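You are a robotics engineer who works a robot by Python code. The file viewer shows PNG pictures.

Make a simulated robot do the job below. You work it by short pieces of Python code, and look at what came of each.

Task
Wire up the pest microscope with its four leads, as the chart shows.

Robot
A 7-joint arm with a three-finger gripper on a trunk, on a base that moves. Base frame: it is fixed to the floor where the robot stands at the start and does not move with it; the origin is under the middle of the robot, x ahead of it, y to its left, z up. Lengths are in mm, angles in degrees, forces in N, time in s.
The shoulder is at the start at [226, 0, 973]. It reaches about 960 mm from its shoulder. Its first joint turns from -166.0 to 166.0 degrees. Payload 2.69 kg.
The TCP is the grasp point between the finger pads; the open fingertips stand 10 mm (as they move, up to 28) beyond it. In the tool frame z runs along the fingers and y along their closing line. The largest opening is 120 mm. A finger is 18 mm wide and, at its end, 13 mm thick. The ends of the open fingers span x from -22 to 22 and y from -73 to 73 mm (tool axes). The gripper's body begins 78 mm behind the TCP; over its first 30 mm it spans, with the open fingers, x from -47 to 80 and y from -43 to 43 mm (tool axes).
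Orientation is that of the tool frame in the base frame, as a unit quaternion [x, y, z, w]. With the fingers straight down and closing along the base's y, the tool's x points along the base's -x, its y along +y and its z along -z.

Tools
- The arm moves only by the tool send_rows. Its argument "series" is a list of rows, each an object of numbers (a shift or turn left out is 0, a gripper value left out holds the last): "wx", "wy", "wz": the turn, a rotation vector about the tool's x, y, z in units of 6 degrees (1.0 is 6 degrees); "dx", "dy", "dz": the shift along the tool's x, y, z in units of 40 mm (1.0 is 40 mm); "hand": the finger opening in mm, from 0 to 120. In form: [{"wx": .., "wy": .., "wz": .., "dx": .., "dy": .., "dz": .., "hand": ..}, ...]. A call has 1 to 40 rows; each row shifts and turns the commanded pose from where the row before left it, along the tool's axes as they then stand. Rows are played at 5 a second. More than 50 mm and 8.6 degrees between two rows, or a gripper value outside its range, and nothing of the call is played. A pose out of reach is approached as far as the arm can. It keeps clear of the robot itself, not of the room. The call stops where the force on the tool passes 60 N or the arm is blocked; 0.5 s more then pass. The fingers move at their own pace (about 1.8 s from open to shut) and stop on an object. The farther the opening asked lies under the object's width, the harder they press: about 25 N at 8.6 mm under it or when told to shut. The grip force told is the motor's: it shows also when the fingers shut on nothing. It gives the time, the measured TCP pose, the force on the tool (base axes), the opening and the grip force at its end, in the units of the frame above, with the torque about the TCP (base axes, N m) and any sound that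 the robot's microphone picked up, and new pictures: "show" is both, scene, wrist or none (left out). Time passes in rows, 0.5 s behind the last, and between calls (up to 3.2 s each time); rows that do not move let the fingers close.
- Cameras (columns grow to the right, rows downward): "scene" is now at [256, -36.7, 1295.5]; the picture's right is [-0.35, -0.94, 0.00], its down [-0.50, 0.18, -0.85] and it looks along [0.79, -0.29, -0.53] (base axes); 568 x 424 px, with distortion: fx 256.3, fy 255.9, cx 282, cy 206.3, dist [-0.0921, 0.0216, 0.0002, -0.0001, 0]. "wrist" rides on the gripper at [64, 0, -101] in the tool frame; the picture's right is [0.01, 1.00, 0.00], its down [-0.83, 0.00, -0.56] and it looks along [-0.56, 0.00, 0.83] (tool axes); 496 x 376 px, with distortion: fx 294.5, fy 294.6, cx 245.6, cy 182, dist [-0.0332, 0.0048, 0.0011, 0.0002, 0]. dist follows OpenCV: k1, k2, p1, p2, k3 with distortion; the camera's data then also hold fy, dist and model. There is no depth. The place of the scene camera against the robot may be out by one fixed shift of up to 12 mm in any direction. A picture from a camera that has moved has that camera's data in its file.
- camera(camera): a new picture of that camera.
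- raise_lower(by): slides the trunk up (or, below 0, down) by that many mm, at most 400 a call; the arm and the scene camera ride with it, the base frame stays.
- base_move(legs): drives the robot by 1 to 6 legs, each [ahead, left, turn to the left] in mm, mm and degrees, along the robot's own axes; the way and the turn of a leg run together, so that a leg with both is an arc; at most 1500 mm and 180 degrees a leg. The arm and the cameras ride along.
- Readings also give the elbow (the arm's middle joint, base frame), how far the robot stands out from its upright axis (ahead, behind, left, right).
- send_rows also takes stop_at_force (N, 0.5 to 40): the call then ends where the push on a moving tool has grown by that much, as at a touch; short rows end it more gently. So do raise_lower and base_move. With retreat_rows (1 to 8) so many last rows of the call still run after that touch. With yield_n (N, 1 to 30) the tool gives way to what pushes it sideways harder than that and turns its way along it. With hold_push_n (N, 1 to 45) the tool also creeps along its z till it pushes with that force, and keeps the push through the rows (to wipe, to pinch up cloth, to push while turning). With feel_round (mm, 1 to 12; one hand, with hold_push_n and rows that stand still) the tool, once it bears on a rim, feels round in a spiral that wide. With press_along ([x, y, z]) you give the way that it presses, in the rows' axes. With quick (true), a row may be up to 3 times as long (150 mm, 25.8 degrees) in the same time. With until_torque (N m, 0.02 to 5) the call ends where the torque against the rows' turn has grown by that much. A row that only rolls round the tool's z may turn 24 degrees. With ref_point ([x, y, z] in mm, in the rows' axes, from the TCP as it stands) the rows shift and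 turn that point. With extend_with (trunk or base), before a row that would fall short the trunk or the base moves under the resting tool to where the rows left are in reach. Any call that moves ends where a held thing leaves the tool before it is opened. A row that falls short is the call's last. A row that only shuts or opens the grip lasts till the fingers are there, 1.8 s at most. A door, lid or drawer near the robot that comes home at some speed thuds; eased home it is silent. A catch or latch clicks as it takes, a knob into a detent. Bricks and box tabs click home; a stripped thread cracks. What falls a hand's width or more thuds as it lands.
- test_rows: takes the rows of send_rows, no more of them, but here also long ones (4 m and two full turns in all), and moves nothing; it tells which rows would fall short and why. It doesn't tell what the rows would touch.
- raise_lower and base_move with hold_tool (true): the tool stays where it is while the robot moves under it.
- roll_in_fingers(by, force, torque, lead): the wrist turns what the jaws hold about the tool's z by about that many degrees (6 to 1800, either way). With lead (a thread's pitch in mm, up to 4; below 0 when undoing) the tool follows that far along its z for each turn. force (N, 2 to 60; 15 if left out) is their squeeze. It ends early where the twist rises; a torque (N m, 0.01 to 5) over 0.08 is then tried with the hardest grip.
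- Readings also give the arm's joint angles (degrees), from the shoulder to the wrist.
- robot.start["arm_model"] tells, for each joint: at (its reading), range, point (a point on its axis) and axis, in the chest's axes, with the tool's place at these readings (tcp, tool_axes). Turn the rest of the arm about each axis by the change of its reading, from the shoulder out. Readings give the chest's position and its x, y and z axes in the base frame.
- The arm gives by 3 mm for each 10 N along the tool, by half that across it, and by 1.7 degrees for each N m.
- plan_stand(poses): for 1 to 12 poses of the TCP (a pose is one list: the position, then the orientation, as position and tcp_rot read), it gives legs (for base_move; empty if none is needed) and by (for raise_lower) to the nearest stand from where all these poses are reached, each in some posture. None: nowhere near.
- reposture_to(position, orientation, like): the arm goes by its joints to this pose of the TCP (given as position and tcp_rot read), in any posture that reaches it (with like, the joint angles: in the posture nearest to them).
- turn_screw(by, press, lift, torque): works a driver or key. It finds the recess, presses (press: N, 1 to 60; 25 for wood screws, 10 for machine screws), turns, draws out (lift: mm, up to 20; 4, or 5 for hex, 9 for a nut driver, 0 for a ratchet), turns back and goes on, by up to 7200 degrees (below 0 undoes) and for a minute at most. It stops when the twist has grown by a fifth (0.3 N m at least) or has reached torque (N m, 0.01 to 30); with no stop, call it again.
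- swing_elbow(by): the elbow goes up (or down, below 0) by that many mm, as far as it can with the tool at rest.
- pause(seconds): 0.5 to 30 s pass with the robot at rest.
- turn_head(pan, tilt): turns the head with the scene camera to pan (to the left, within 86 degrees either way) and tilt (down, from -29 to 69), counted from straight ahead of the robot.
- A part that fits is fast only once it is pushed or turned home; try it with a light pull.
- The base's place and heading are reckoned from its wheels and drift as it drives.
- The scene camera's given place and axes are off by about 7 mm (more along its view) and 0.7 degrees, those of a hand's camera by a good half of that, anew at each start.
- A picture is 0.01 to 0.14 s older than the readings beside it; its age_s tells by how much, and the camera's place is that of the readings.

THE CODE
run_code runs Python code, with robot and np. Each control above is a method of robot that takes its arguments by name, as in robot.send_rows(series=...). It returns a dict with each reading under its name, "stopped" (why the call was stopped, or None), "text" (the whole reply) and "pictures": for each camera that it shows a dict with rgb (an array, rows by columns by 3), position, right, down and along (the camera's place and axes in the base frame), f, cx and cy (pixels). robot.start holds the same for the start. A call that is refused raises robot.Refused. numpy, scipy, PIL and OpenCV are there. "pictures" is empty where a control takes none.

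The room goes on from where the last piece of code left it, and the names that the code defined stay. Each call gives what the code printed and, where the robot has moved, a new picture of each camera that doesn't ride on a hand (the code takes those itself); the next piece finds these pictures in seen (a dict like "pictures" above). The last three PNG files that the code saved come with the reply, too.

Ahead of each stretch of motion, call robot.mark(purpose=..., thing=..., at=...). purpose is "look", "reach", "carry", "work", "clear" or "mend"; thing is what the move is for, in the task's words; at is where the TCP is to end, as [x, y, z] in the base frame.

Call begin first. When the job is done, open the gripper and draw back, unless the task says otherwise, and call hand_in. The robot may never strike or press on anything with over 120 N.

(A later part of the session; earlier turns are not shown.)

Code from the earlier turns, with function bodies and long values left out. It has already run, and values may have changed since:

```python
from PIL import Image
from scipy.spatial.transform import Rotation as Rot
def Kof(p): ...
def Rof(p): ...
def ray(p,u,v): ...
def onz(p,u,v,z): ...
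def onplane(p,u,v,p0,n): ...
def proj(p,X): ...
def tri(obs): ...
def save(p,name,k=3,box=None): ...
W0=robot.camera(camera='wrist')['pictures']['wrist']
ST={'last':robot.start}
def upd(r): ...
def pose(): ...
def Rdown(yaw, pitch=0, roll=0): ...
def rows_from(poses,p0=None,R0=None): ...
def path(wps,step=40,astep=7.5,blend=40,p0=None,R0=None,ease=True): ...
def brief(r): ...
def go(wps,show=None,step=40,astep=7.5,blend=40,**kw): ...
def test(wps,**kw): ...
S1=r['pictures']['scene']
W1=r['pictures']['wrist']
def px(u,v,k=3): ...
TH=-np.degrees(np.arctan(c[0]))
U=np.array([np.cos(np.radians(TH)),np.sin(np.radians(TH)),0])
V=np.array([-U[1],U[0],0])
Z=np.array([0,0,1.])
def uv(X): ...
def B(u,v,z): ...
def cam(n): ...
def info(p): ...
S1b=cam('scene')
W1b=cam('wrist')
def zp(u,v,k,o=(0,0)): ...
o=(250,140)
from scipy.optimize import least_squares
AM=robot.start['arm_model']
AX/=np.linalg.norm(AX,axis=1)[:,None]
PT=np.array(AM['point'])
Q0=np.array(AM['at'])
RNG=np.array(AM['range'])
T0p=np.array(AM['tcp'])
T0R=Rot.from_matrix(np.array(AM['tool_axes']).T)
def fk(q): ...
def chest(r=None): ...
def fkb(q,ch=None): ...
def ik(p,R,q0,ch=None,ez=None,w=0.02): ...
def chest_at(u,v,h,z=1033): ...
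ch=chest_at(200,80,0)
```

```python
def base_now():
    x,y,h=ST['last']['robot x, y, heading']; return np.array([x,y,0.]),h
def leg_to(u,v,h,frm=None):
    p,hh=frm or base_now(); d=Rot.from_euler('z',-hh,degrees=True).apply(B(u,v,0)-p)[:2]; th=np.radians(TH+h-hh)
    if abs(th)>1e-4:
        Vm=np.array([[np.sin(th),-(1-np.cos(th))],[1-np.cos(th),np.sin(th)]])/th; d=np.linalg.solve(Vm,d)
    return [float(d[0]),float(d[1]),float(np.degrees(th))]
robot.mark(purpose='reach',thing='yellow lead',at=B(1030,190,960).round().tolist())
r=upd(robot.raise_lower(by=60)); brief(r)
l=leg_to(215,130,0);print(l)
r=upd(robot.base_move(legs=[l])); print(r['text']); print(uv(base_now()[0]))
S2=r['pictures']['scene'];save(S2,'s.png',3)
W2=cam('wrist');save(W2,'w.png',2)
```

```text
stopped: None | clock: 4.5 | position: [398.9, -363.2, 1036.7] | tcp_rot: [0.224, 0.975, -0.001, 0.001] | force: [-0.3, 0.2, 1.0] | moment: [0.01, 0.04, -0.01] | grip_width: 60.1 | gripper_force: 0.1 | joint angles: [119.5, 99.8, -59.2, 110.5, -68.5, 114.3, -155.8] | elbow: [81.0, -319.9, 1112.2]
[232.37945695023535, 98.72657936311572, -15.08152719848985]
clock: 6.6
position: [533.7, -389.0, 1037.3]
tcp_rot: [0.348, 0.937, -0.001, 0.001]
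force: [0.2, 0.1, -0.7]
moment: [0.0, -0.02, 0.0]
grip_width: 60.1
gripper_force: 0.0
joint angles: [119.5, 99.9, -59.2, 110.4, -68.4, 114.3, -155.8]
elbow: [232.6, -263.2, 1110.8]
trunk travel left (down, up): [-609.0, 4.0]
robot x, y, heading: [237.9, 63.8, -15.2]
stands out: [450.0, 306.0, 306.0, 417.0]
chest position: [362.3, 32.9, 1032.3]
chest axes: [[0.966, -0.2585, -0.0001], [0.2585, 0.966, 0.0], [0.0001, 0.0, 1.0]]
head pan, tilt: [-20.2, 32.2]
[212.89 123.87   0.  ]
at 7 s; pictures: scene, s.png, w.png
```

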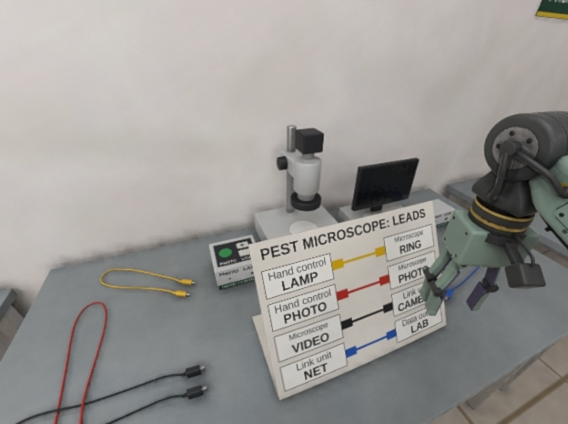

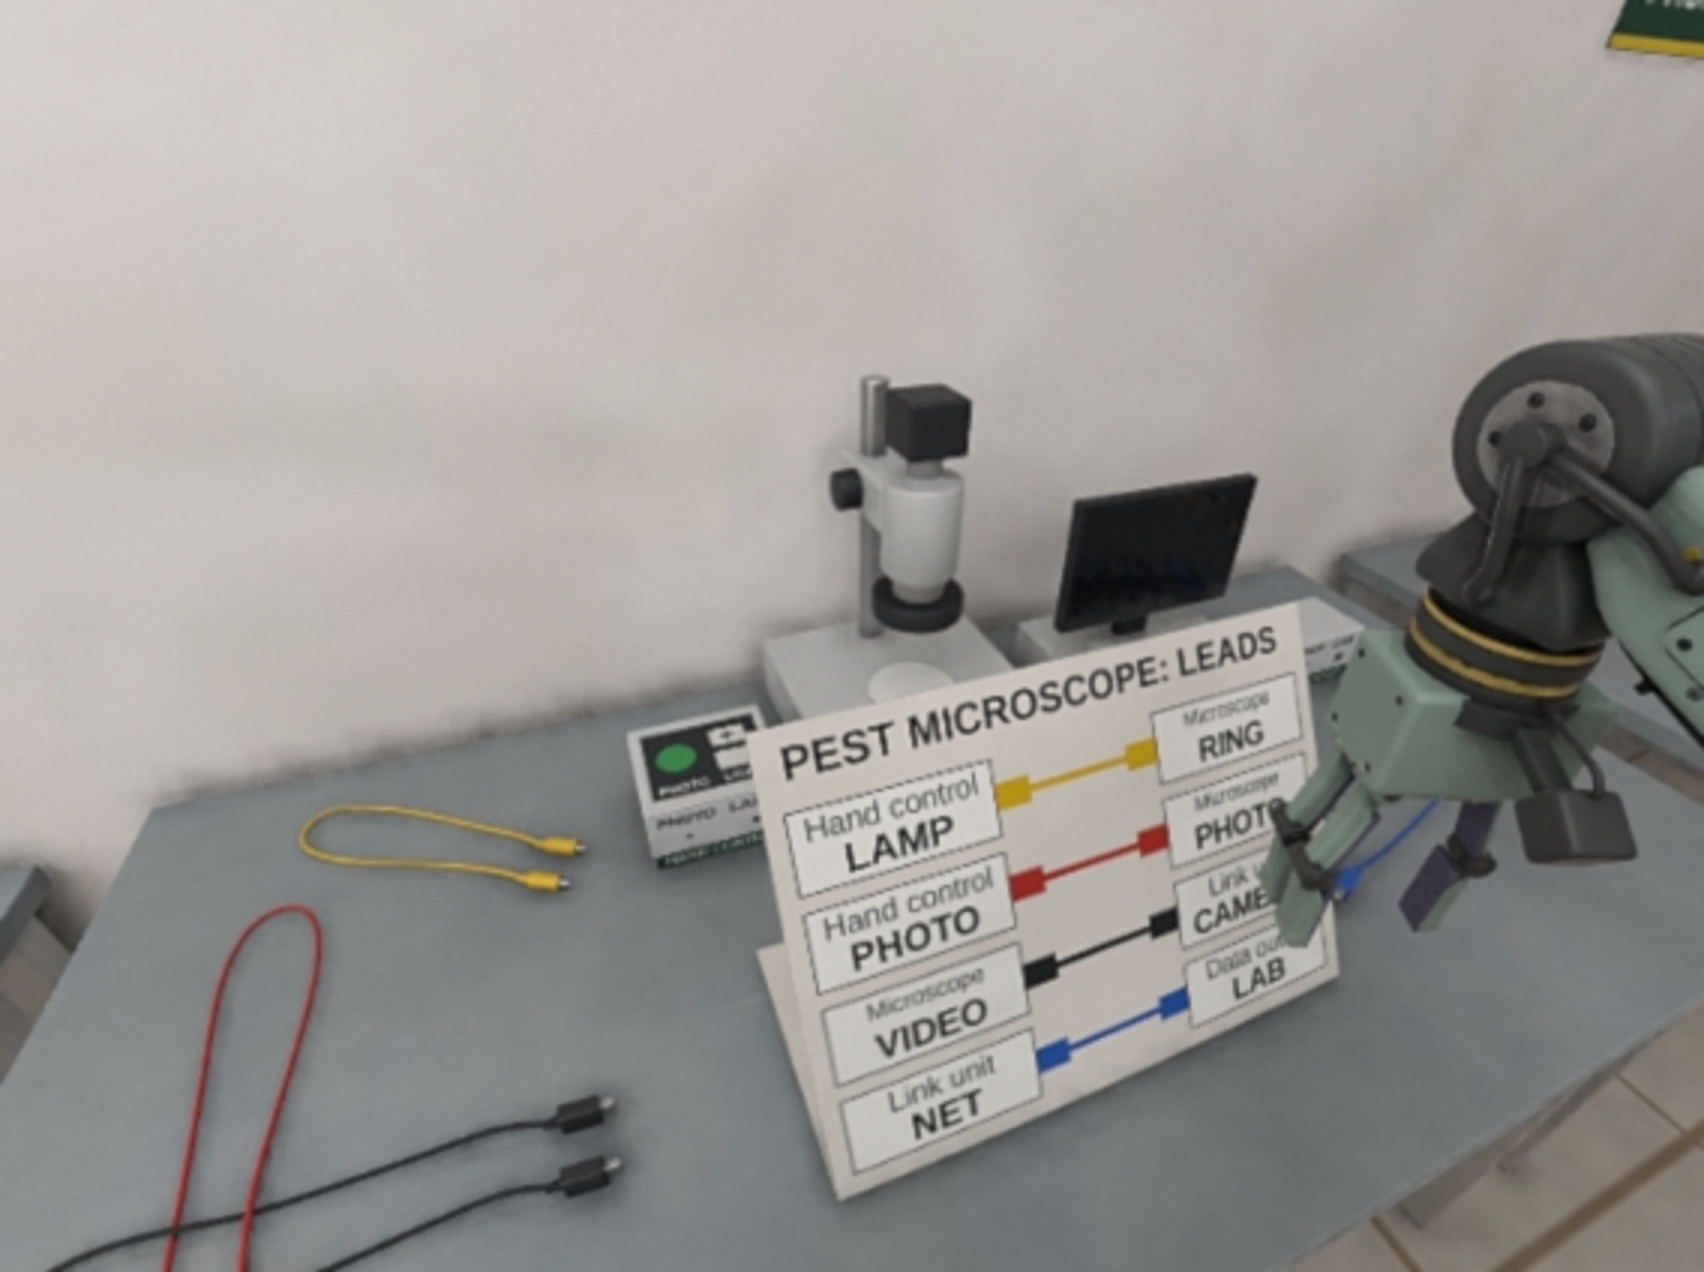

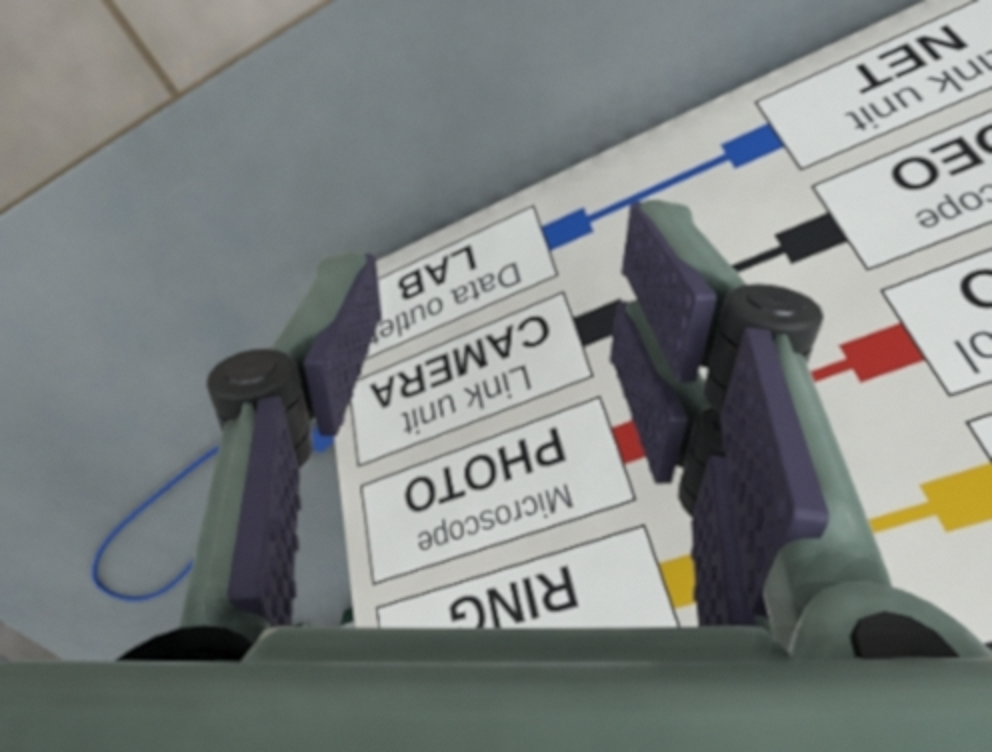

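```python
for n,a,b in [('cTL',(786,491),(749,735)),('cTR',(1296,475),(1298,603)),('cBL',(806,877),(840,1198)),('blk2',(635,787),(580,1114)),('blk1',(627,821),(585,1177)),('y1',(668,635),(562,846)),('y2',(647,655),(543,880)),('green',(764,579),(676,758)),('photo',(763,636),(690,835)),('monTR',(1330,404),(1256,475)),('monTL',(1138,404),(1075,502)),('knob',(937,380),(845,489)),('camTR',(1033,292),(970,402))]:
    X,e=tri([(S1,*px(*a)),(S2,*px(*b))]);print(n,uv(X),np.round(e,1))
for n,b in dict(foot=(757,951),cBL=(840,1198),cBR=(1338,975),hcL=(659,868),y1=(562,846),y2=(543,880)).items(): print(n,uv(onz(S2,*px(*b),782)))
save(S2,'s.png',8,(150,200,290,310))
```

```text
cTL [ 798.1    29.65 1071.84] [0.5 0.5]
cTR [ 801.64 -385.81 1072.15] [0.5 0.5]
cBL [652.76  28.6  811.08] [0.3 0.3]
blk2 [752.47 173.91 821.38] [0.9 0.9]
blk1 [711.64 174.41 822.64] [0.6 0.6]
y1 [999.09 171.63 818.16] [0.7 0.7]
y2 [970.21 191.66 811.85] [0.2 0.2]
green [1015.16   58.27  876.77] [0.3 0.3]
photo [951.62  61.08 841.98] [0.3 0.3]
monTR [1032.68 -578.76 1061.96] [0.4 0.4]
monTL [1037.38 -351.11 1060.54] [1. 1.]
knob [1132.84 -149.01 1063.79] [0.3 0.3]
camTR [1008.54 -210.94 1179.21] [1.1 1.1]
foot [861.31  28.19 782.  ]
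cBL [662.58  24.98 782.  ]
cBR [ 664.79 -415.28  782.  ]
hcL [977.12  92.42 782.  ]
y1 [1034.44  177.82  782.  ]
y2 [997.72 197.04 782.  ]
at 7 s; pictures: s.png
```

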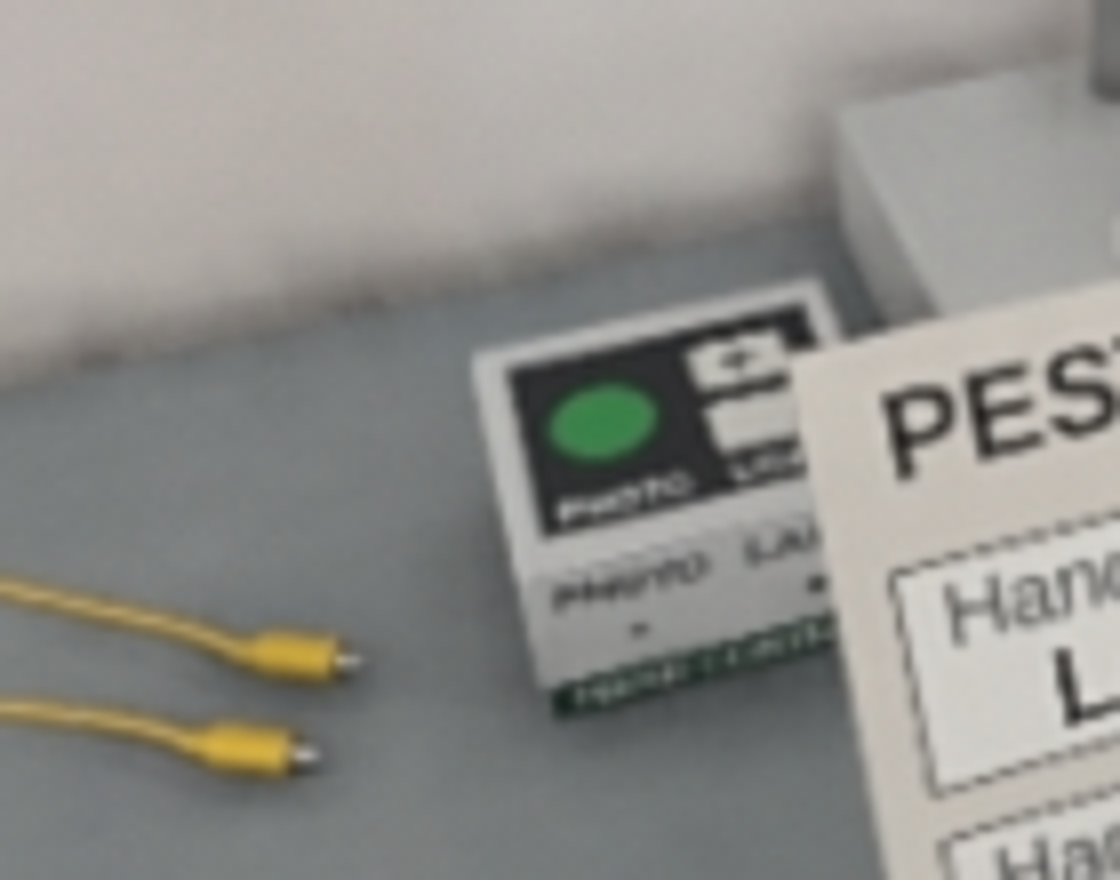

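```python
TZ=797.; CH=dict(ub=660.,ut=808.,h=260.,v0=-395.,v1=30.)
def d_chart(P):
    P=np.atleast_2d(P); q=uv(P); a=np.array([CH['ub'],TZ]); d=np.array([CH['ut']-CH['ub'],CH['h']])
    t=np.clip(((q[:,[0,2]]-a)@d)/(d@d),0,1); e=q[:,[0,2]]-a-t[:,None]*d
    dv=np.maximum(0,np.maximum(CH['v0']-q[:,1],q[:,1]-CH['v1']))
    return np.sqrt((e**2).sum(1)+dv**2)
def clear(q,ch=None):
    p,R,pts=fkb(q,ch); s=np.linspace(0,1,25)[:,None]
    seg=lambda a,b:a+(b-a)*s
    return dict(up=d_chart(seg(pts[1],pts[3])).min()-55,fore=min(d_chart(seg(pts[4],pts[5])).min(),d_chart(seg(pts[3],pts[4])).min()-10)-45,wr=d_chart(seg(pts[5],p+R.apply([0,0,-90]))).min()-55,cam=d_chart(p+R.apply([[92,y,z] for y in(-25,25) for z in(-90,-130)])).min())
T=dict(yel=(1010,185,28,-105),red=(635,420,28,-185),blk=(755,180,28,-90),lamp=(905,0,55,0),m1=(905,-120,55,0),m2=(905,-200,55,0),m3=(905,-280,55,0))
for name,q0,vs in [('R',np.array([30,110,-100,100,-60,70,-70.]),[-250,-100]),('Lflip',np.array([-20,110,110,90,-120,-70,0.]),[200,300])]:
  for vb in vs:
    ch=chest_at(215,vb,0); print(name,vb)
    for n,(u,v,z,yaw) in T.items():
        out=[]
        for ez in (1120,1260):
            qq=q0.copy(); qq[6]=(-130-yaw) if name=='R' else (-50-yaw); qq[0]+=-np.degrees(np.arctan2(v-vb,u-441))
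            q,e,pts=ik(B(u,v,TZ+z),Rdown(TH+yaw),qq,ch,ez=ez); c=clear(q,ch)
            out.append(f"{q.round(0)} e{e:.0f} ez{pts[3][2]:.0f} arm{min(c['up'],c['fore']):.0f}")
        print('  ',n,*out,f"wr{c['wr']:.0f} cam{c['cam']:.0f}")
```

```text
R -250
   yel [ -29.  104. -146.   29.  -33.   80.  -30.] e1 ez1094 arm-12 [ -28.  106. -146.   33.  -33.   78.  -29.] e4 ez1105 arm-3 wr194 cam333
   red [ -60.  108. -136.   42.  -43.   77.   93.] e0 ez1118 arm160 [ -62.  111. -146.   44.  -33.   73.   91.] e3 ez1133 arm176 wr341 cam355
   blk [  -7.  105. -100.   96.  -76.   79.   10.] e0 ez1120 arm-4 [ -14.  123. -120.   96.  -56.   62.    2.] e0 ez1214 arm44 wr95 cam242
   lamp [  20.  105.  -95.   97.  -76.   83. -105.] e0 ez1120 arm6 [  15.  123. -114.   97.  -57.   66. -112.] e0 ez1217 arm49 wr42 cam41
   m1 [  38.  104.  -92.  107.  -77.   83. -112.] e0 ez1120 arm3 [  35.  123. -108.  107.  -61.   66. -119.] e0 ez1220 arm43 wr42 cam41
   m2 [  50.  104.  -92.  110.  -77.   84. -120.] e0 ez1120 arm6 [  46.  123. -106.  110.  -62.   66. -127.] e0 ez1221 arm38 wr42 cam41
   m3 [  60.  104.  -92.  111.  -77.   84. -130.] e0 ez1120 arm2 [  56.  123. -106.  111.  -62.   66. -137.] e0 ez1221 arm32 wr42 cam41
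R -100
   yel [   5.  106. -110.   68.  -67.   78.  -17.] e0 ez1120 arm6 [  -8.  122. -146.   68.  -32.   63.  -31.] e1 ez1199 arm69 wr199 cam337
   red [ -25.  105. -101.   91.  -75.   79.  118.] e0 ez1120 arm48 [ -33.  123. -124.   91.  -52.   62.  109.] e0 ez1213 arm150 wr343 cam357
   blk [ 18. 104. -94. 120. -79.  79.  10.] e0 ez1120 arm-6 [  15.  123. -107.  120.  -66.   61.    4.] e0 ez1221 arm42 wr95 cam242
   lamp [  43.  104.  -92.  109.  -77.   84. -115.] e0 ez1120 arm3 [  39.  123. -107.  109.  -61.   66. -122.] e0 ez1220 arm41 wr42 cam41
   m1 [  58.  104.  -92.  111.  -77.   84. -129.] e0 ez1120 arm2 [  55.  123. -106.  111.  -62.   66. -135.] e0 ez1221 arm33 wr42 cam41
   m2 [  67.  104.  -92.  109.  -77.   84. -139.] e0 ez1120 arm-1 [  64.  123. -107.  109.  -61.   66. -146.] e0 ez1220 arm28 wr42 cam41
   m3 [  73.  104.  -93.  104.  -77.   83. -151.] e0 ez1120 arm-2 [  69.  123. -110.  104.  -60.   66. -158.] e0 ez1219 arm25 wr42 cam41
Lflip 200
   yel [ -41.  105.  102.   88. -106.  -79.   62.] e0 ez1120 arm206 [ -32.  123.  127.   88. -130.  -62.   71.] e0 ez1211 arm199 wr199 cam337
   red [-121.  104.   89.  143.  -99.  -80.  164.] e0 ez1120 arm295 [-120.  123.   96.  143. -107.  -61.  168.] e0 ez1226 arm295 wr343 cam357
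   blk [-67. 104.  90. 140. -99. -80.  18.] e0 ez1120 arm112 [ -65.  123.   97.  140. -108.  -61.   23.] e0 ez1225 arm112 wr95 cam242
   lamp [ -28.  104.   94.  102. -103.  -83.  -73.] e0 ez1120 arm47 [ -24.  123.  111.  102. -121.  -66.  -66.] e0 ez1218 arm49 wr42 cam41
   m1 [  -9.  105.   97.   88. -105.  -83.  -77.] e0 ez1120 arm34 [  -3.  123.  120.   88. -128.  -66.  -68.] e0 ez1214 arm49 wr42 cam41
   m2 [   4.  105.  102.   75. -108.  -83.  -76.] e0 ez1120 arm16 [  14.  123.  132.   75. -137.  -66.  -65.] e0 ez1209 arm46 wr42 cam41
   m3 [  20.  106.  111.   56. -115.  -82.  -71.] e0 ez1120 arm8 [  31.  119.  146.   56. -149.  -70.  -60.] e1 ez1181 arm36 wr41 cam41
Lflip 300
   yel [ -30.  105.  103.   85. -107.  -79.   53.] e0 ez1120 arm210 [ -20.  123.  129.   85. -132.  -62.   64.] e0 ez1210 arm206 wr199 cam337
   red [-106.  104.   88.  146. -104.  -81.  146.] e38 ez1120 arm353 [-106.  123.   94.  146. -112.  -63.  152.] e38 ez1227 arm353 wr358 cam377
   blk [-47. 104.  91. 136. -99. -80.   3.] e0 ez1120 arm112 [ -46.  123.   99.  136. -109.  -61.    7.] e0 ez1224 arm112 wr95 cam242
   lamp [ -13.  105.   97.   91. -105.  -83.  -77.] e0 ez1120 arm50 [  -6.  123.  118.   91. -126.  -66.  -68.] e0 ez1215 arm51 wr42 cam41
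   m1 [   8.  105.  103.   71. -109.  -83.  -76.] e0 ez1120 arm31 [  19.  123.  137.   71. -141.  -66.  -63.] e0 ez1207 arm45 wr42 cam41
   m2 [  25.  106.  116.   49. -120.  -82.  -68.] e0 ez1120 arm10 [  33.  116.  146.   50. -148.  -73.  -60.] e2 ez1165 arm31 wr41 cam40
   m3 [  48.  100.  144.   13. -145.  -87.  -55.] e16 ez1065 arm-12 [  46.  102.  146.   18. -147.  -85.  -56.] e17 ez1078 arm-7 wr29 cam32
at 7 s; pictures: none, as the robot has not moved
```

```python
def TD(yaw,pitch=0,roll=0): return Rdown(TH+yaw,pitch,roll)
def st():
    p,R=pose(); r=ST['last']; a=R.apply([-1,0,0])
    print('uvz',uv(p),'yaw %.1f pitch %.1f'%(np.degrees(np.arctan2(a@V,a@U)),np.degrees(np.arcsin(a[2]))),'elbow',uv(r['elbow']),{k:round(float(v)) for k,v in clear(np.array(r['joint angles'])).items()},'chest z',r['chest position'][2])
robot.mark(purpose='reach',thing='yellow lead',at=B(1005,190,830).round().tolist())
r=go([(B(670,-20,1020),TD(-50),45),(B(760,230,1000),TD(-85),40)],show='both',blend=150,step=45); st()
S3=r['pictures']['scene'];W3=r['pictures']['wrist'];save(W3,'w.png',3)
```

```text
stopped: None | clock: 9.5 | position: [795.4, 22.8, 1000.8] | tcp_rot: [0.767, 0.642, -0.003, -0.001] | force: [1.1, 0.0, -0.6] | moment: [0.01, -0.02, -0.01] | grip_width: 40.1 | gripper_force: 0.1 | joint angles: [52.6, 111.7, -65.2, 125.3, -57.7, 96.1, -15.6] | elbow: [613.4, -283.9, 1180.0]
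  > joints allow a turn about the tool's z of: [190.0, -160.0]
uvz [ 761.67  230.3  1000.8 ] yaw -85.0 pitch 0.2 elbow [ 666.34 -113.36 1180.  ] {'up': 132, 'fore': 123, 'wr': 154, 'cam': 298} chest z 1033.1
at 9 s; pictures: scene, w.png
```

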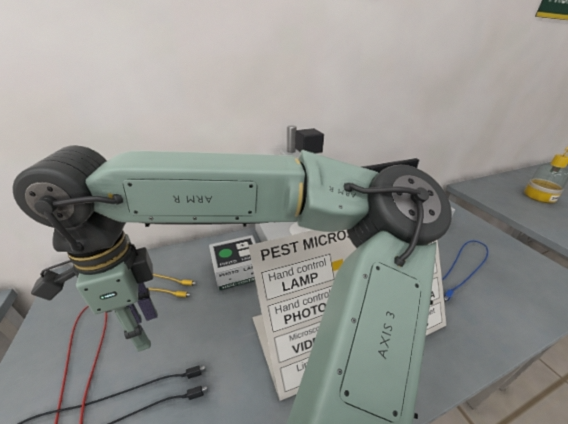

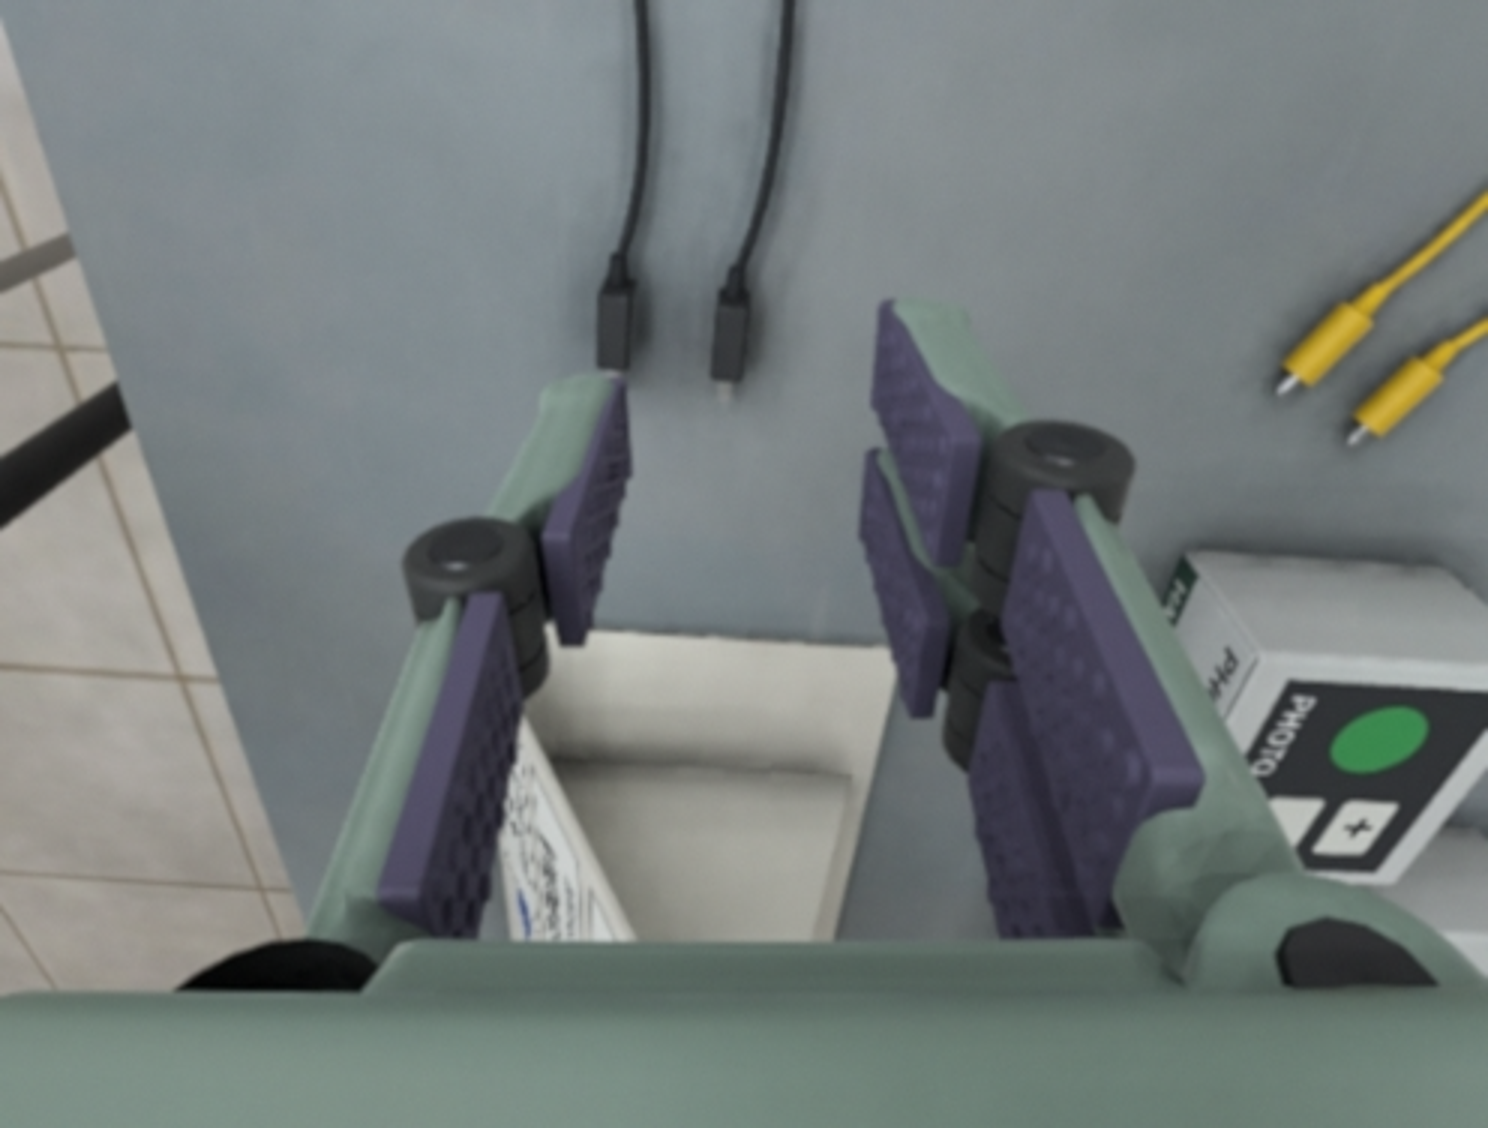

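```python
for n,b in dict(y2tip=(1281,391),y2front=(1294,377),y2rear=(1362,312),y1tip=(1351,441),y1front=(1364,427),y1rear=(1432,365),b1=(615,325),b2=(730,335),foot=(895,647),hc=(1192,553)).items(): print(n,uv(onz(W3,*px(*b),803)))
print(uv(tri([(S2,*px(543,880)),(W3,*px(1328,345))])[0]),uv(tri([(S2,*px(676,758)),(W3,*px(1379,740))])[0]),uv(tri([(S2,*px(757,951)),(W3,*px(895,647))])[0]))
save(W3,'w.png',8,(180,70,280,150))
```

```text
y2tip [963.52 180.82 803.  ]
y2front [965.95 186.61 803.  ]
y2rear [979.44 212.48 803.  ]
y1tip [999.26 163.86 803.  ]
y1front [1001.45  170.02  803.  ]
y1rear [1014.58  196.38  803.  ]
b1 [720.19 182.02 803.  ]
b2 [760.56 182.1  803.  ]
foot [845.29  46.82 803.  ]
hc [957.52 108.   803.  ]
[983.16 195.33 793.69] [1037.94   56.57  853.33] [853.58  30.47 787.07]
at 9 s; pictures: w.png
```

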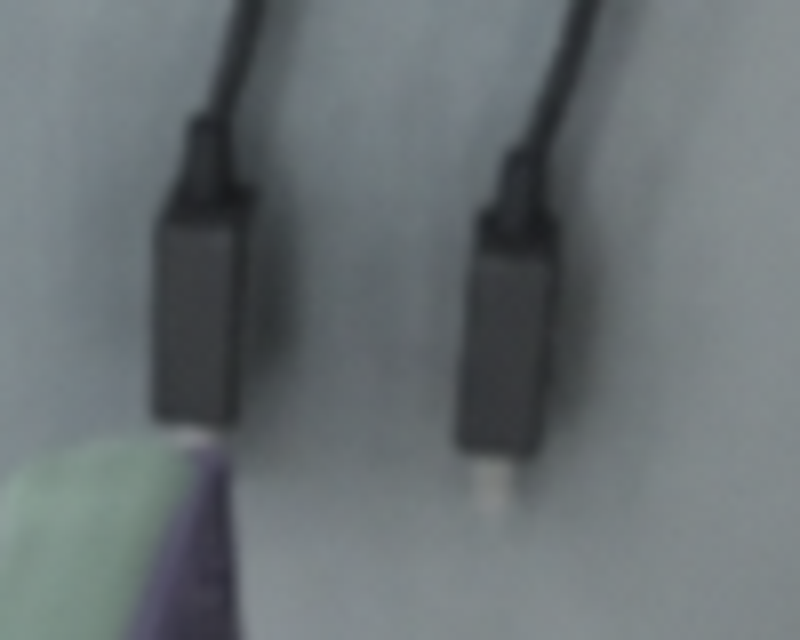

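```python
r=upd(robot.swing_elbow(by=55)); brief(r); st()
r=go([(B(985,207,905),TD(-117),32)],show='both',step=40); st()
S4=r['pictures']['scene'];W4=r['pictures']['wrist'];save(W4,'w.png',3)
```

```text
stopped: None | clock: 10.3 | position: [795.3, 23.1, 1000.5] | tcp_rot: [0.767, 0.642, 0.0, -0.002] | force: [-0.5, 0.2, 0.8] | moment: [-0.03, -0.02, -0.01] | grip_width: 40.1 | gripper_force: 0.1 | joint angles: [56.6, 120.0, -68.1, 125.3, -53.3, 88.6, -20.8] | elbow: [587.2, -271.5, 1227.5]
uvz [ 761.5   230.57 1000.5 ] yaw -85.0 pitch -0.1 elbow [ 637.81 -108.25 1227.5 ] {'up': 184, 'fore': 162, 'wr': 154, 'cam': 299} chest z 1032.6
stopped: None | clock: 12.3 | position: [1005.8, -58.8, 903.4] | tcp_rot: [0.914, 0.406, -0.003, -0.001] | force: [0.2, 0.8, -0.3] | moment: [0.03, 0.05, 0.03] | grip_width: 32.1 | gripper_force: 0.0 | joint angles: [37.5, 105.0, -89.7, 89.4, -74.8, 90.9, -10.9] | elbow: [699.4, -250.5, 1124.4]
  > joints allow a turn about the tool's z of: [190.0, -160.0]
uvz [986.1  206.65 903.4 ] yaw -116.9 pitch 0.3 elbow [ 740.59  -58.6  1124.4 ] {'up': 43, 'fore': 21, 'wr': 197, 'cam': 336} chest z 1032.6
at 12 s; pictures: scene, w.png
```

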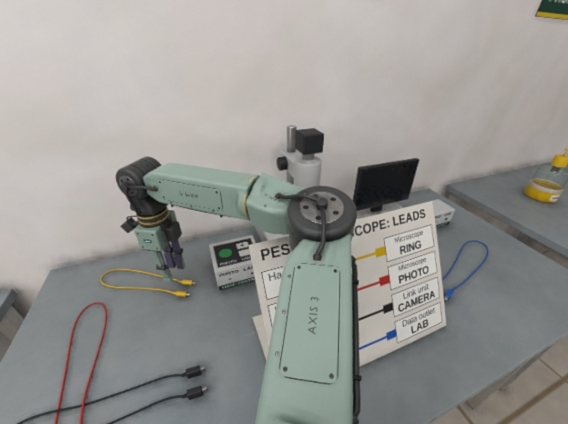

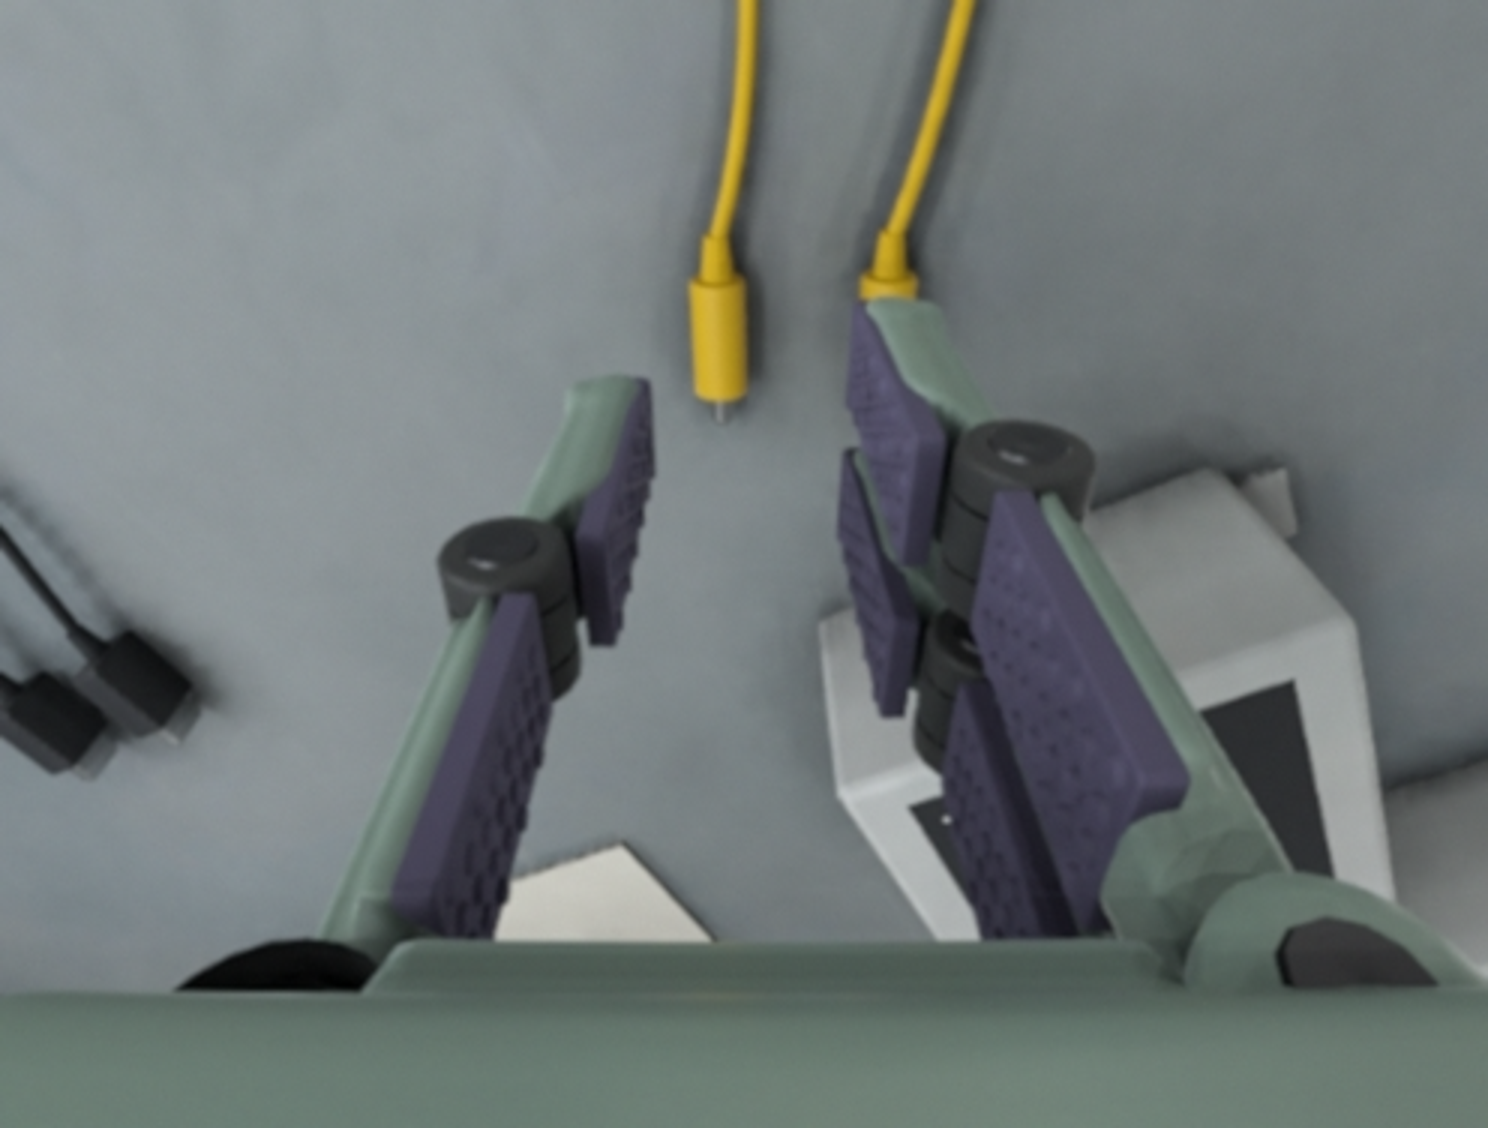

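```python
def jac(q,ch):
    p,R,_=fkb(q,ch);J=np.zeros((6,7))
    for i in range(7):
        d=np.zeros(7);d[i]=0.01;p2,R2,_=fkb(q+d,ch)
        J[:3,i]=(p2-p)/0.01;J[3:,i]=(R2*R.inv()).as_rotvec(degrees=True)/0.01
    return p,R,J
def simq(q,poses,ch,k=0,qr=None,Wt=np.ones(7)):
    q=np.array(q,float);out=[]
    for p,R,h in poses:
        for it in range(3):
            a,A,J=jac(q,ch);e=np.r_[p-a,(R*A.inv()).as_rotvec(degrees=True)]
            Jw=J/Wt; Ji=np.linalg.pinv(Jw)/Wt[:,None]; dq=Ji@e
            if it==0 and k: dq+=k*(np.eye(7)-Ji@J)@(qr-q)
            q=q+dq
        out.append(q)
    return np.array(out)
chA=(np.array([126.4,-0.1,972.9]),Rot.identity()); chB=chest()
cases=[(Q0,chA,[((490,-170,990),Rdown(-15),80),((401.5,-364,977),Rdown(-26),60)],150,45,[119.5,99.6,-59.3,110.5,-68.6,114.3,-155.8]),
([119.5,99.9,-59.2,110.4,-68.4,114.3,-155.8],chB,[(B(670,-20,1020),TD(-50),45),(B(760,230,1000),TD(-85),40)],150,45,[52.6,111.7,-65.2,125.3,-57.7,96.1,-15.6]),
([56.6,120.0,-68.1,125.3,-53.3,88.6,-20.8],chB,[(B(985,207,905),TD(-117),32)],40,40,[37.5,105.0,-89.7,89.4,-74.8,90.9,-10.9])]
for q,ch,w,bl,sp,qe in cases:
    p0,R0,_=fkb(np.array(q),ch);ps=path(w,sp,7.5,bl,p0,R0)
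    print('real',np.array(qe))
    for k,qr in [(0,None),(0.05,Q0),(0.2,Q0),(0.03,RNG.mean(1))]: print(k,simq(q,ps,ch,k,qr)[-1].round(1))
print(uv(tri([(W4,*px(718,340)),(W3,*px(1328,345))])[0]),uv(tri([(W4,*px(621,845)),(W3,*px(895,647))])[0]),uv(tri([(W4,*px(820,622)),(W3,*px(1192,553))])[0]))
```

```text
real [ 119.5   99.6  -59.3  110.5  -68.6  114.3 -155.8]
0 [  92.5   72.7  -29.7  110.3  -89.1  151.8 -145.8]
0.05 [  93.1   73.   -30.3  110.3  -88.6  151.2 -145.8]
0.2 [  95.    74.1  -32.4  110.3  -87.3  149.  -146. ]
0.03 [  83.6   68.7  -20.2  110.3  -96.6  161.1 -147. ]
real [ 52.6 111.7 -65.2 125.3 -57.7  96.1 -15.6]
0 [ 72.7 152.2 -74.1 125.7 -29.4  65.7 -46.5]
0.05 [ 64.9 137.3 -72.4 125.7 -42.   74.8 -33.1]
0.2 [ 57.3 120.8 -68.2 125.7 -52.9  87.8 -21.2]
0.03 [ 64.3 136.  -72.2 125.7 -43.   75.7 -32. ]
real [ 37.5 105.  -89.7  89.4 -74.8  90.9 -10.9]
0 [ 37.3 113.2 -97.7  89.7 -66.5  83.  -13.5]
0.05 [ 37.5 111.8 -96.2  89.7 -68.1  84.4 -12.9]
0.2 [ 37.8 108.5 -92.8  89.7 -71.5  87.5 -11.8]
0.03 [ 37.6 110.9 -95.2  89.7 -69.   85.2 -12.6]
[975.24 197.65 800.13] [849.35  35.38 791.36] [961.44 104.18 797.49]
at 12 s; pictures: none, as the robot has not moved
```

```python
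def psi(q):
    _,_,pts=fk(np.array(q,float)); a=pts[5]-pts[1];a/=np.linalg.norm(a);e=pts[3]-pts[1];e-=a*(e@a);up=Z-a*a[2];up/=np.linalg.norm(up)
    return np.degrees(np.arctan2(e@np.cross(a,up),e@up))
for q,ch,w,bl,sp,qe in cases:
    p0,R0,_=fkb(np.array(q),ch);ps=path(w,sp,7.5,bl,p0,R0)
    print('real',np.array(qe),'psi',round(psi(q),1),'->',round(psi(qe),1),len(ps))
    for k,qr in [(0.4,Q0),(1,Q0),(1,np.array(q)),(1,RNG.mean(1))]: x=simq(q,ps,ch,k,qr)[-1];print(k,x.round(1),round(psi(x),1))
```

```text
real [ 119.5   99.6  -59.3  110.5  -68.6  114.3 -155.8] psi 90.3 -> 100.0 13
0.4 [  97.5   75.7  -35.1  110.3  -85.5  146.1 -146.3] 139.7
1 [ 102.7   79.7  -40.6  110.3  -82.   139.7 -147.5] 131.9
1 [ 102.7   79.7  -40.6  110.3  -82.   139.7 -147.5] 131.9
1 [ 65.6  65.6  -1.4 110.3  16.4 184.4 -22.7] 178.6
real [ 52.6 111.7 -65.2 125.3 -57.7  96.1 -15.6] psi 99.8 -> 80.0 12
0.4 [ 56.  117.9 -67.2 125.6 -54.6  90.3 -19.3] 72.3
1 [ 56.2 118.3 -67.4 125.6 -54.3  89.9 -19.6] 71.8
1 [ 91.7 169.4 -65.2 125.7 -11.2  59.3 -65.5] 11.3
1 [ 36.4  85.1 -51.  125.6 -69.2 124.   -0.9] 115.1
real [ 37.5 105.  -89.7  89.4 -74.8  90.9 -10.9] psi 69.8 -> 79.5 8
0.4 [ 37.8 105.8 -90.   89.7 -74.2  90.1 -11. ] 78.7
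1 [ 37.8 102.8 -87.   89.7 -77.2  93.  -10.2] 83.0
1 [ 37.7 110.  -94.4  89.7 -69.9  86.  -12.3] 72.7
1 [ 37.8 103.5 -87.7  89.7 -76.5  92.3 -10.4] 82.0
at 12 s; pictures: none, as the robot has not moved
```

```python
def avg(n,k=4):
    ps=[cam(n) for _ in range(k)]; p=dict(ps[-1]); p['rgb']=np.mean([q['rgb'].astype(float) for q in ps],0).round().astype(np.uint8); p['tcp']=pose(); return p
from PIL import ImageDraw
def zoom(p,name,box,k=8,marks=(),grid=10,gain=1.0):
    im=Image.fromarray(np.clip(p['rgb']*float(gain),0,255).astype(np.uint8)).crop(box); im=im.resize((im.width*k,im.height*k),Image.BICUBIC); d=ImageDraw.Draw(im)
    if grid:
        for x in range(-(-box[0]//grid)*grid,box[2],grid):
            X=(x-box[0]+.5)*k; d.line([X,0,X,8],fill=(255,0,0)); d.text((X+2,8),str(x),fill=(255,0,0))
        for y in range(-(-box[1]//grid)*grid,box[3],grid):
            Y=(y-box[1]+.5)*k; d.line([0,Y,8,Y],fill=(255,0,0)); d.text((10,Y-5),str(y),fill=(255,0,0))
    for u,v in marks:
        X=(u-box[0]+.5)*k;Y=(v-box[1]+.5)*k; d.line([X-5,Y,X+5,Y],fill=(0,255,255)); d.line([X,Y-5,X,Y+5],fill=(0,255,255))
    im.save(name)
W4=avg('wrist');W3['tcp']=(np.array([795.4,22.8,1000.8]),Rot.from_quat([0.767,0.642,-0.003,-0.001]))
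zoom(W4,'a.png',(180,65,320,250),6);zoom(W3,'b.png',(415,80,496,160),10)
```

```text
at 12 s; pictures: a.png, b.png
```

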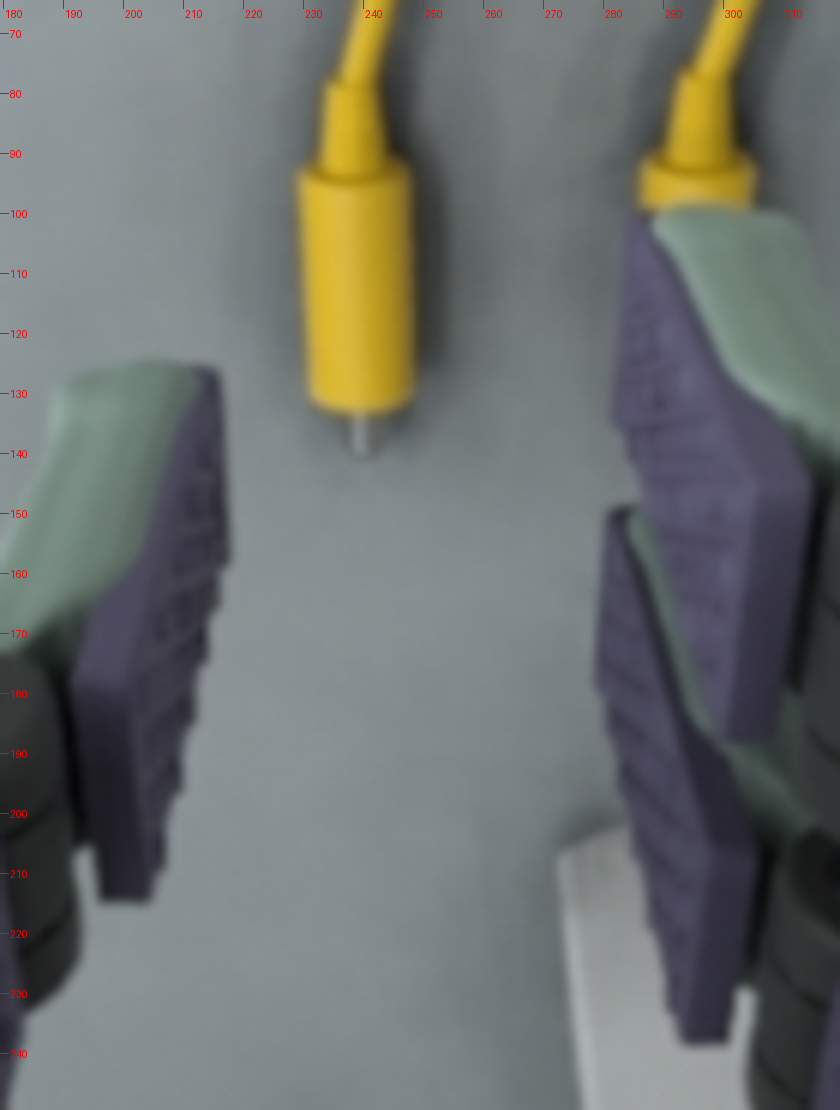

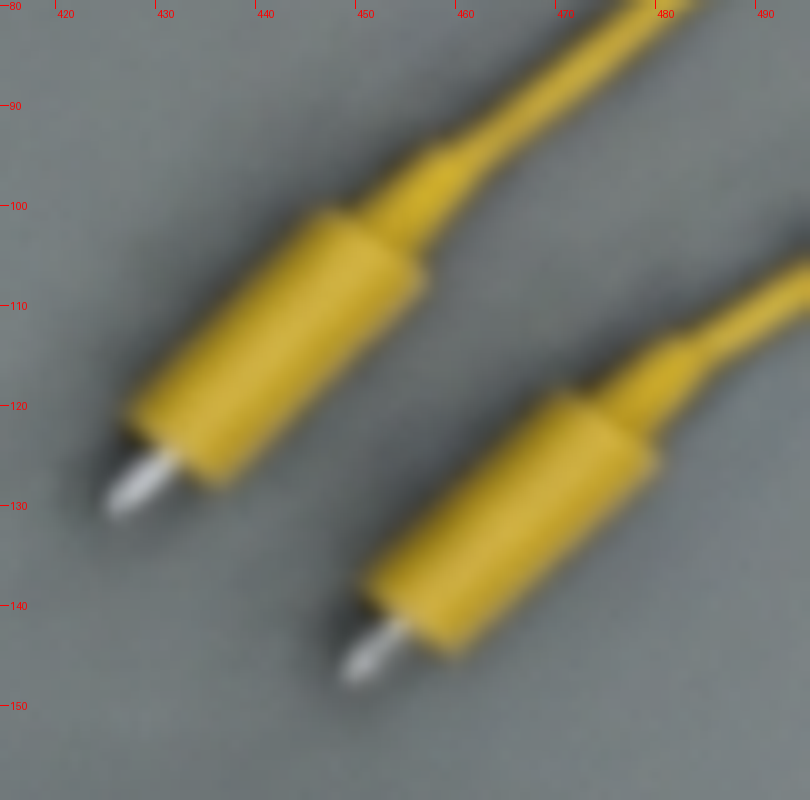

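```python
W0['tcp']=(np.array([502.3,155.2,999.8]),Rot.from_quat([0.002,1.0,0.0,-0.001]));W1['tcp']=(np.array([401.5,-364.2,977.0]),Rot.from_quat([0.224,0.975,0.0,0.001]));W2['tcp']=(np.array([533.7,-389.0,1037.3]),Rot.from_quat([0.348,0.937,-0.001,0.001]))
for W in (W0,W1,W2,W3,W4):
    p,R=W['tcp']; print(R.inv().apply(W['position']-p),(R.inv()*Rot.from_matrix(Rof(W))).as_euler('xyz',degrees=True))
CAMP=np.array([64.3,0,-101.3]);CAMR=Rot.concatenate([W['tcp'][1].inv()*Rot.from_matrix(Rof(W)) for W in (W0,W1,W2,W3,W4)]).mean()
def toolcam(d=np.zeros(6)):
    R=(CAMR*Rot.from_rotvec(d[3:],degrees=True)).as_matrix(); p=dict(W4); p.update(position=CAMP+CAMR.apply(d[:3]),right=R[:,0],down=R[:,1],along=R[:,2]); return p
fo=[((9,-1,0),(216,125.5)),((-9,-1,0),(217.7,158)),((22,1,0),(284,100)),((4,1,0),(281.3,135)),((-4,1,0),(280.8,149.5)),((-22,1,0),(278.5,180)),((9,-1,1),(201,178.5)),((-9,-1,1),(204.5,214.5)),((22,1,1),(304.5,145)),((4,1,1),(299.5,188)),((-4,1,1),(297.5,206)),((-22,1,1),(293,238.5))]
def fres(d,e):
    c=toolcam(d); return np.concatenate([proj(c,[x,s*e[2+k],e[k]])[0]-o for (x,s,k),o in fo])
s=least_squares(lambda x:np.r_[fres(x[:6],x[6:]),x[:3]/2.5,x[3:6]/0.3],[0]*6+[27,-3,16,16]);print(s.x,s.fun.round(1))
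print(toolcam(s.x[:6])['position'])
```

```text
[  66.1    -1.06 -102.37] [-33.93  -0.12  89.59]
[  64.76   -1.68 -101.33] [-33.79  -0.01  89.71]
[  62.93   -2.16 -100.96] [-33.73  -0.04  89.88]
[  62.54   -1.73 -101.1 ] [-33.68  -0.04  89.79]
[  63.53   -0.3  -101.  ] [-33.84   0.02  89.77]
[ -2.04  -1.95  -1.3   -0.04   0.     0.16  34.1  -12.13  16.28  18.05] [ 0.2  0.5  0.3  0.1  0.3  0.2  0.4  0.4 -0.2  0.2 -0.1 -1.2 -0.3 -1.5 -0.   0.9  0.3 -0.3 -0.2  0.5 -0.4 -0.5 -0.2  0.7 -0.8 -0.8 -0.5 -0.1  0.
  0.5]
[  66.63   -2.05 -101.3 ]
at 12 s; pictures: none, as the robot has not moved
```

```python
F,e1=tri([(W4,239.7,130.3),(W3,431.5,124.7)]);Rr,e2=tri([(W4,238.6,92.5),(W3,452,103.7)]);Tp,e3=tri([(W4,239.8,140),(W3,425.7,130.3)])
print(uv(F),uv(Rr),uv(Tp),e1,e2,e3)
def lying(p,f,rr,z):
    F=onz(p,*f,z);Rr=onz(p,*rr,z);d=F-Rr;L=np.linalg.norm(d);d/=L
    yaw=np.degrees(np.arctan2(d@V,d@U));print('front',uv(F),'len %.1f yaw %.1f'%(L,yaw));return F,d,yaw
F,d,yaw=lying(W4,(239.7,130.3),(238.6,92.5),800)
G=F-24*d
r=upd(robot.swing_elbow(by=85)); brief(r); st(); print(psi(r['joint angles']))
r=go([(np.r_[G[:2],850],TD(yaw),30)],step=25); st(); print(psi(r['joint angles']))
W5=avg('wrist');zoom(W5,'a.png',(180,65,320,250),6)
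```

```text
[969.24 184.95 799.06] [981.52 210.17 798.04] [965.62 177.82 799.1 ] [np.float64(0.9764845207022772), np.float64(0.9764845207023307)] [np.float64(0.719244771809508), np.float64(0.719244771809543)] [np.float64(1.0118421081686322), np.float64(1.0118421081687181)]
front [969.41 184.27 800.  ] len 28.5 yaw -115.8
stopped: None | clock: 13.5 | position: [1005.8, -58.6, 903.6] | tcp_rot: [0.914, 0.406, -0.001, 0.001] | force: [-0.5, -0.5, 0.2] | moment: [0.0, -0.01, 0.02] | grip_width: 32.1 | gripper_force: 0.2 | joint angles: [34.9, 121.7, -107.8, 89.7, -57.1, 75.3, -17.6] | elbow: [686.0, -208.6, 1213.7]
uvz [986.04 206.84 903.6 ] yaw -116.9 pitch 0.2 elbow [ 716.69  -21.67 1213.7 ] {'up': 125, 'fore': 90, 'wr': 196, 'cam': 336} chest z 1032.7
55.57932879649079
stopped: None | clock: 14.7 | position: [997.0, -60.0, 850.8] | tcp_rot: [0.91, 0.414, 0.002, -0.001] | force: [0.0, -0.7, 0.3] | moment: [0.02, -0.01, 0.01] | grip_width: 30.4 | gripper_force: 0.1 | joint angles: [37.7, 110.9, -102.4, 93.5, -69.2, 77.0, -12.8] | elbow: [693.1, -238.8, 1156.0]
  > joints allow a turn about the tool's z of: [190.0, -160.0]
uvz [977.92 203.19 850.8 ] yaw -115.9 pitch -0.3 elbow [ 731.45  -48.96 1156.  ] {'up': 68, 'fore': 31, 'wr': 188, 'cam': 336} chest z 1032.7
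66.46251467715118
at 15 s; pictures: scene, a.png
```

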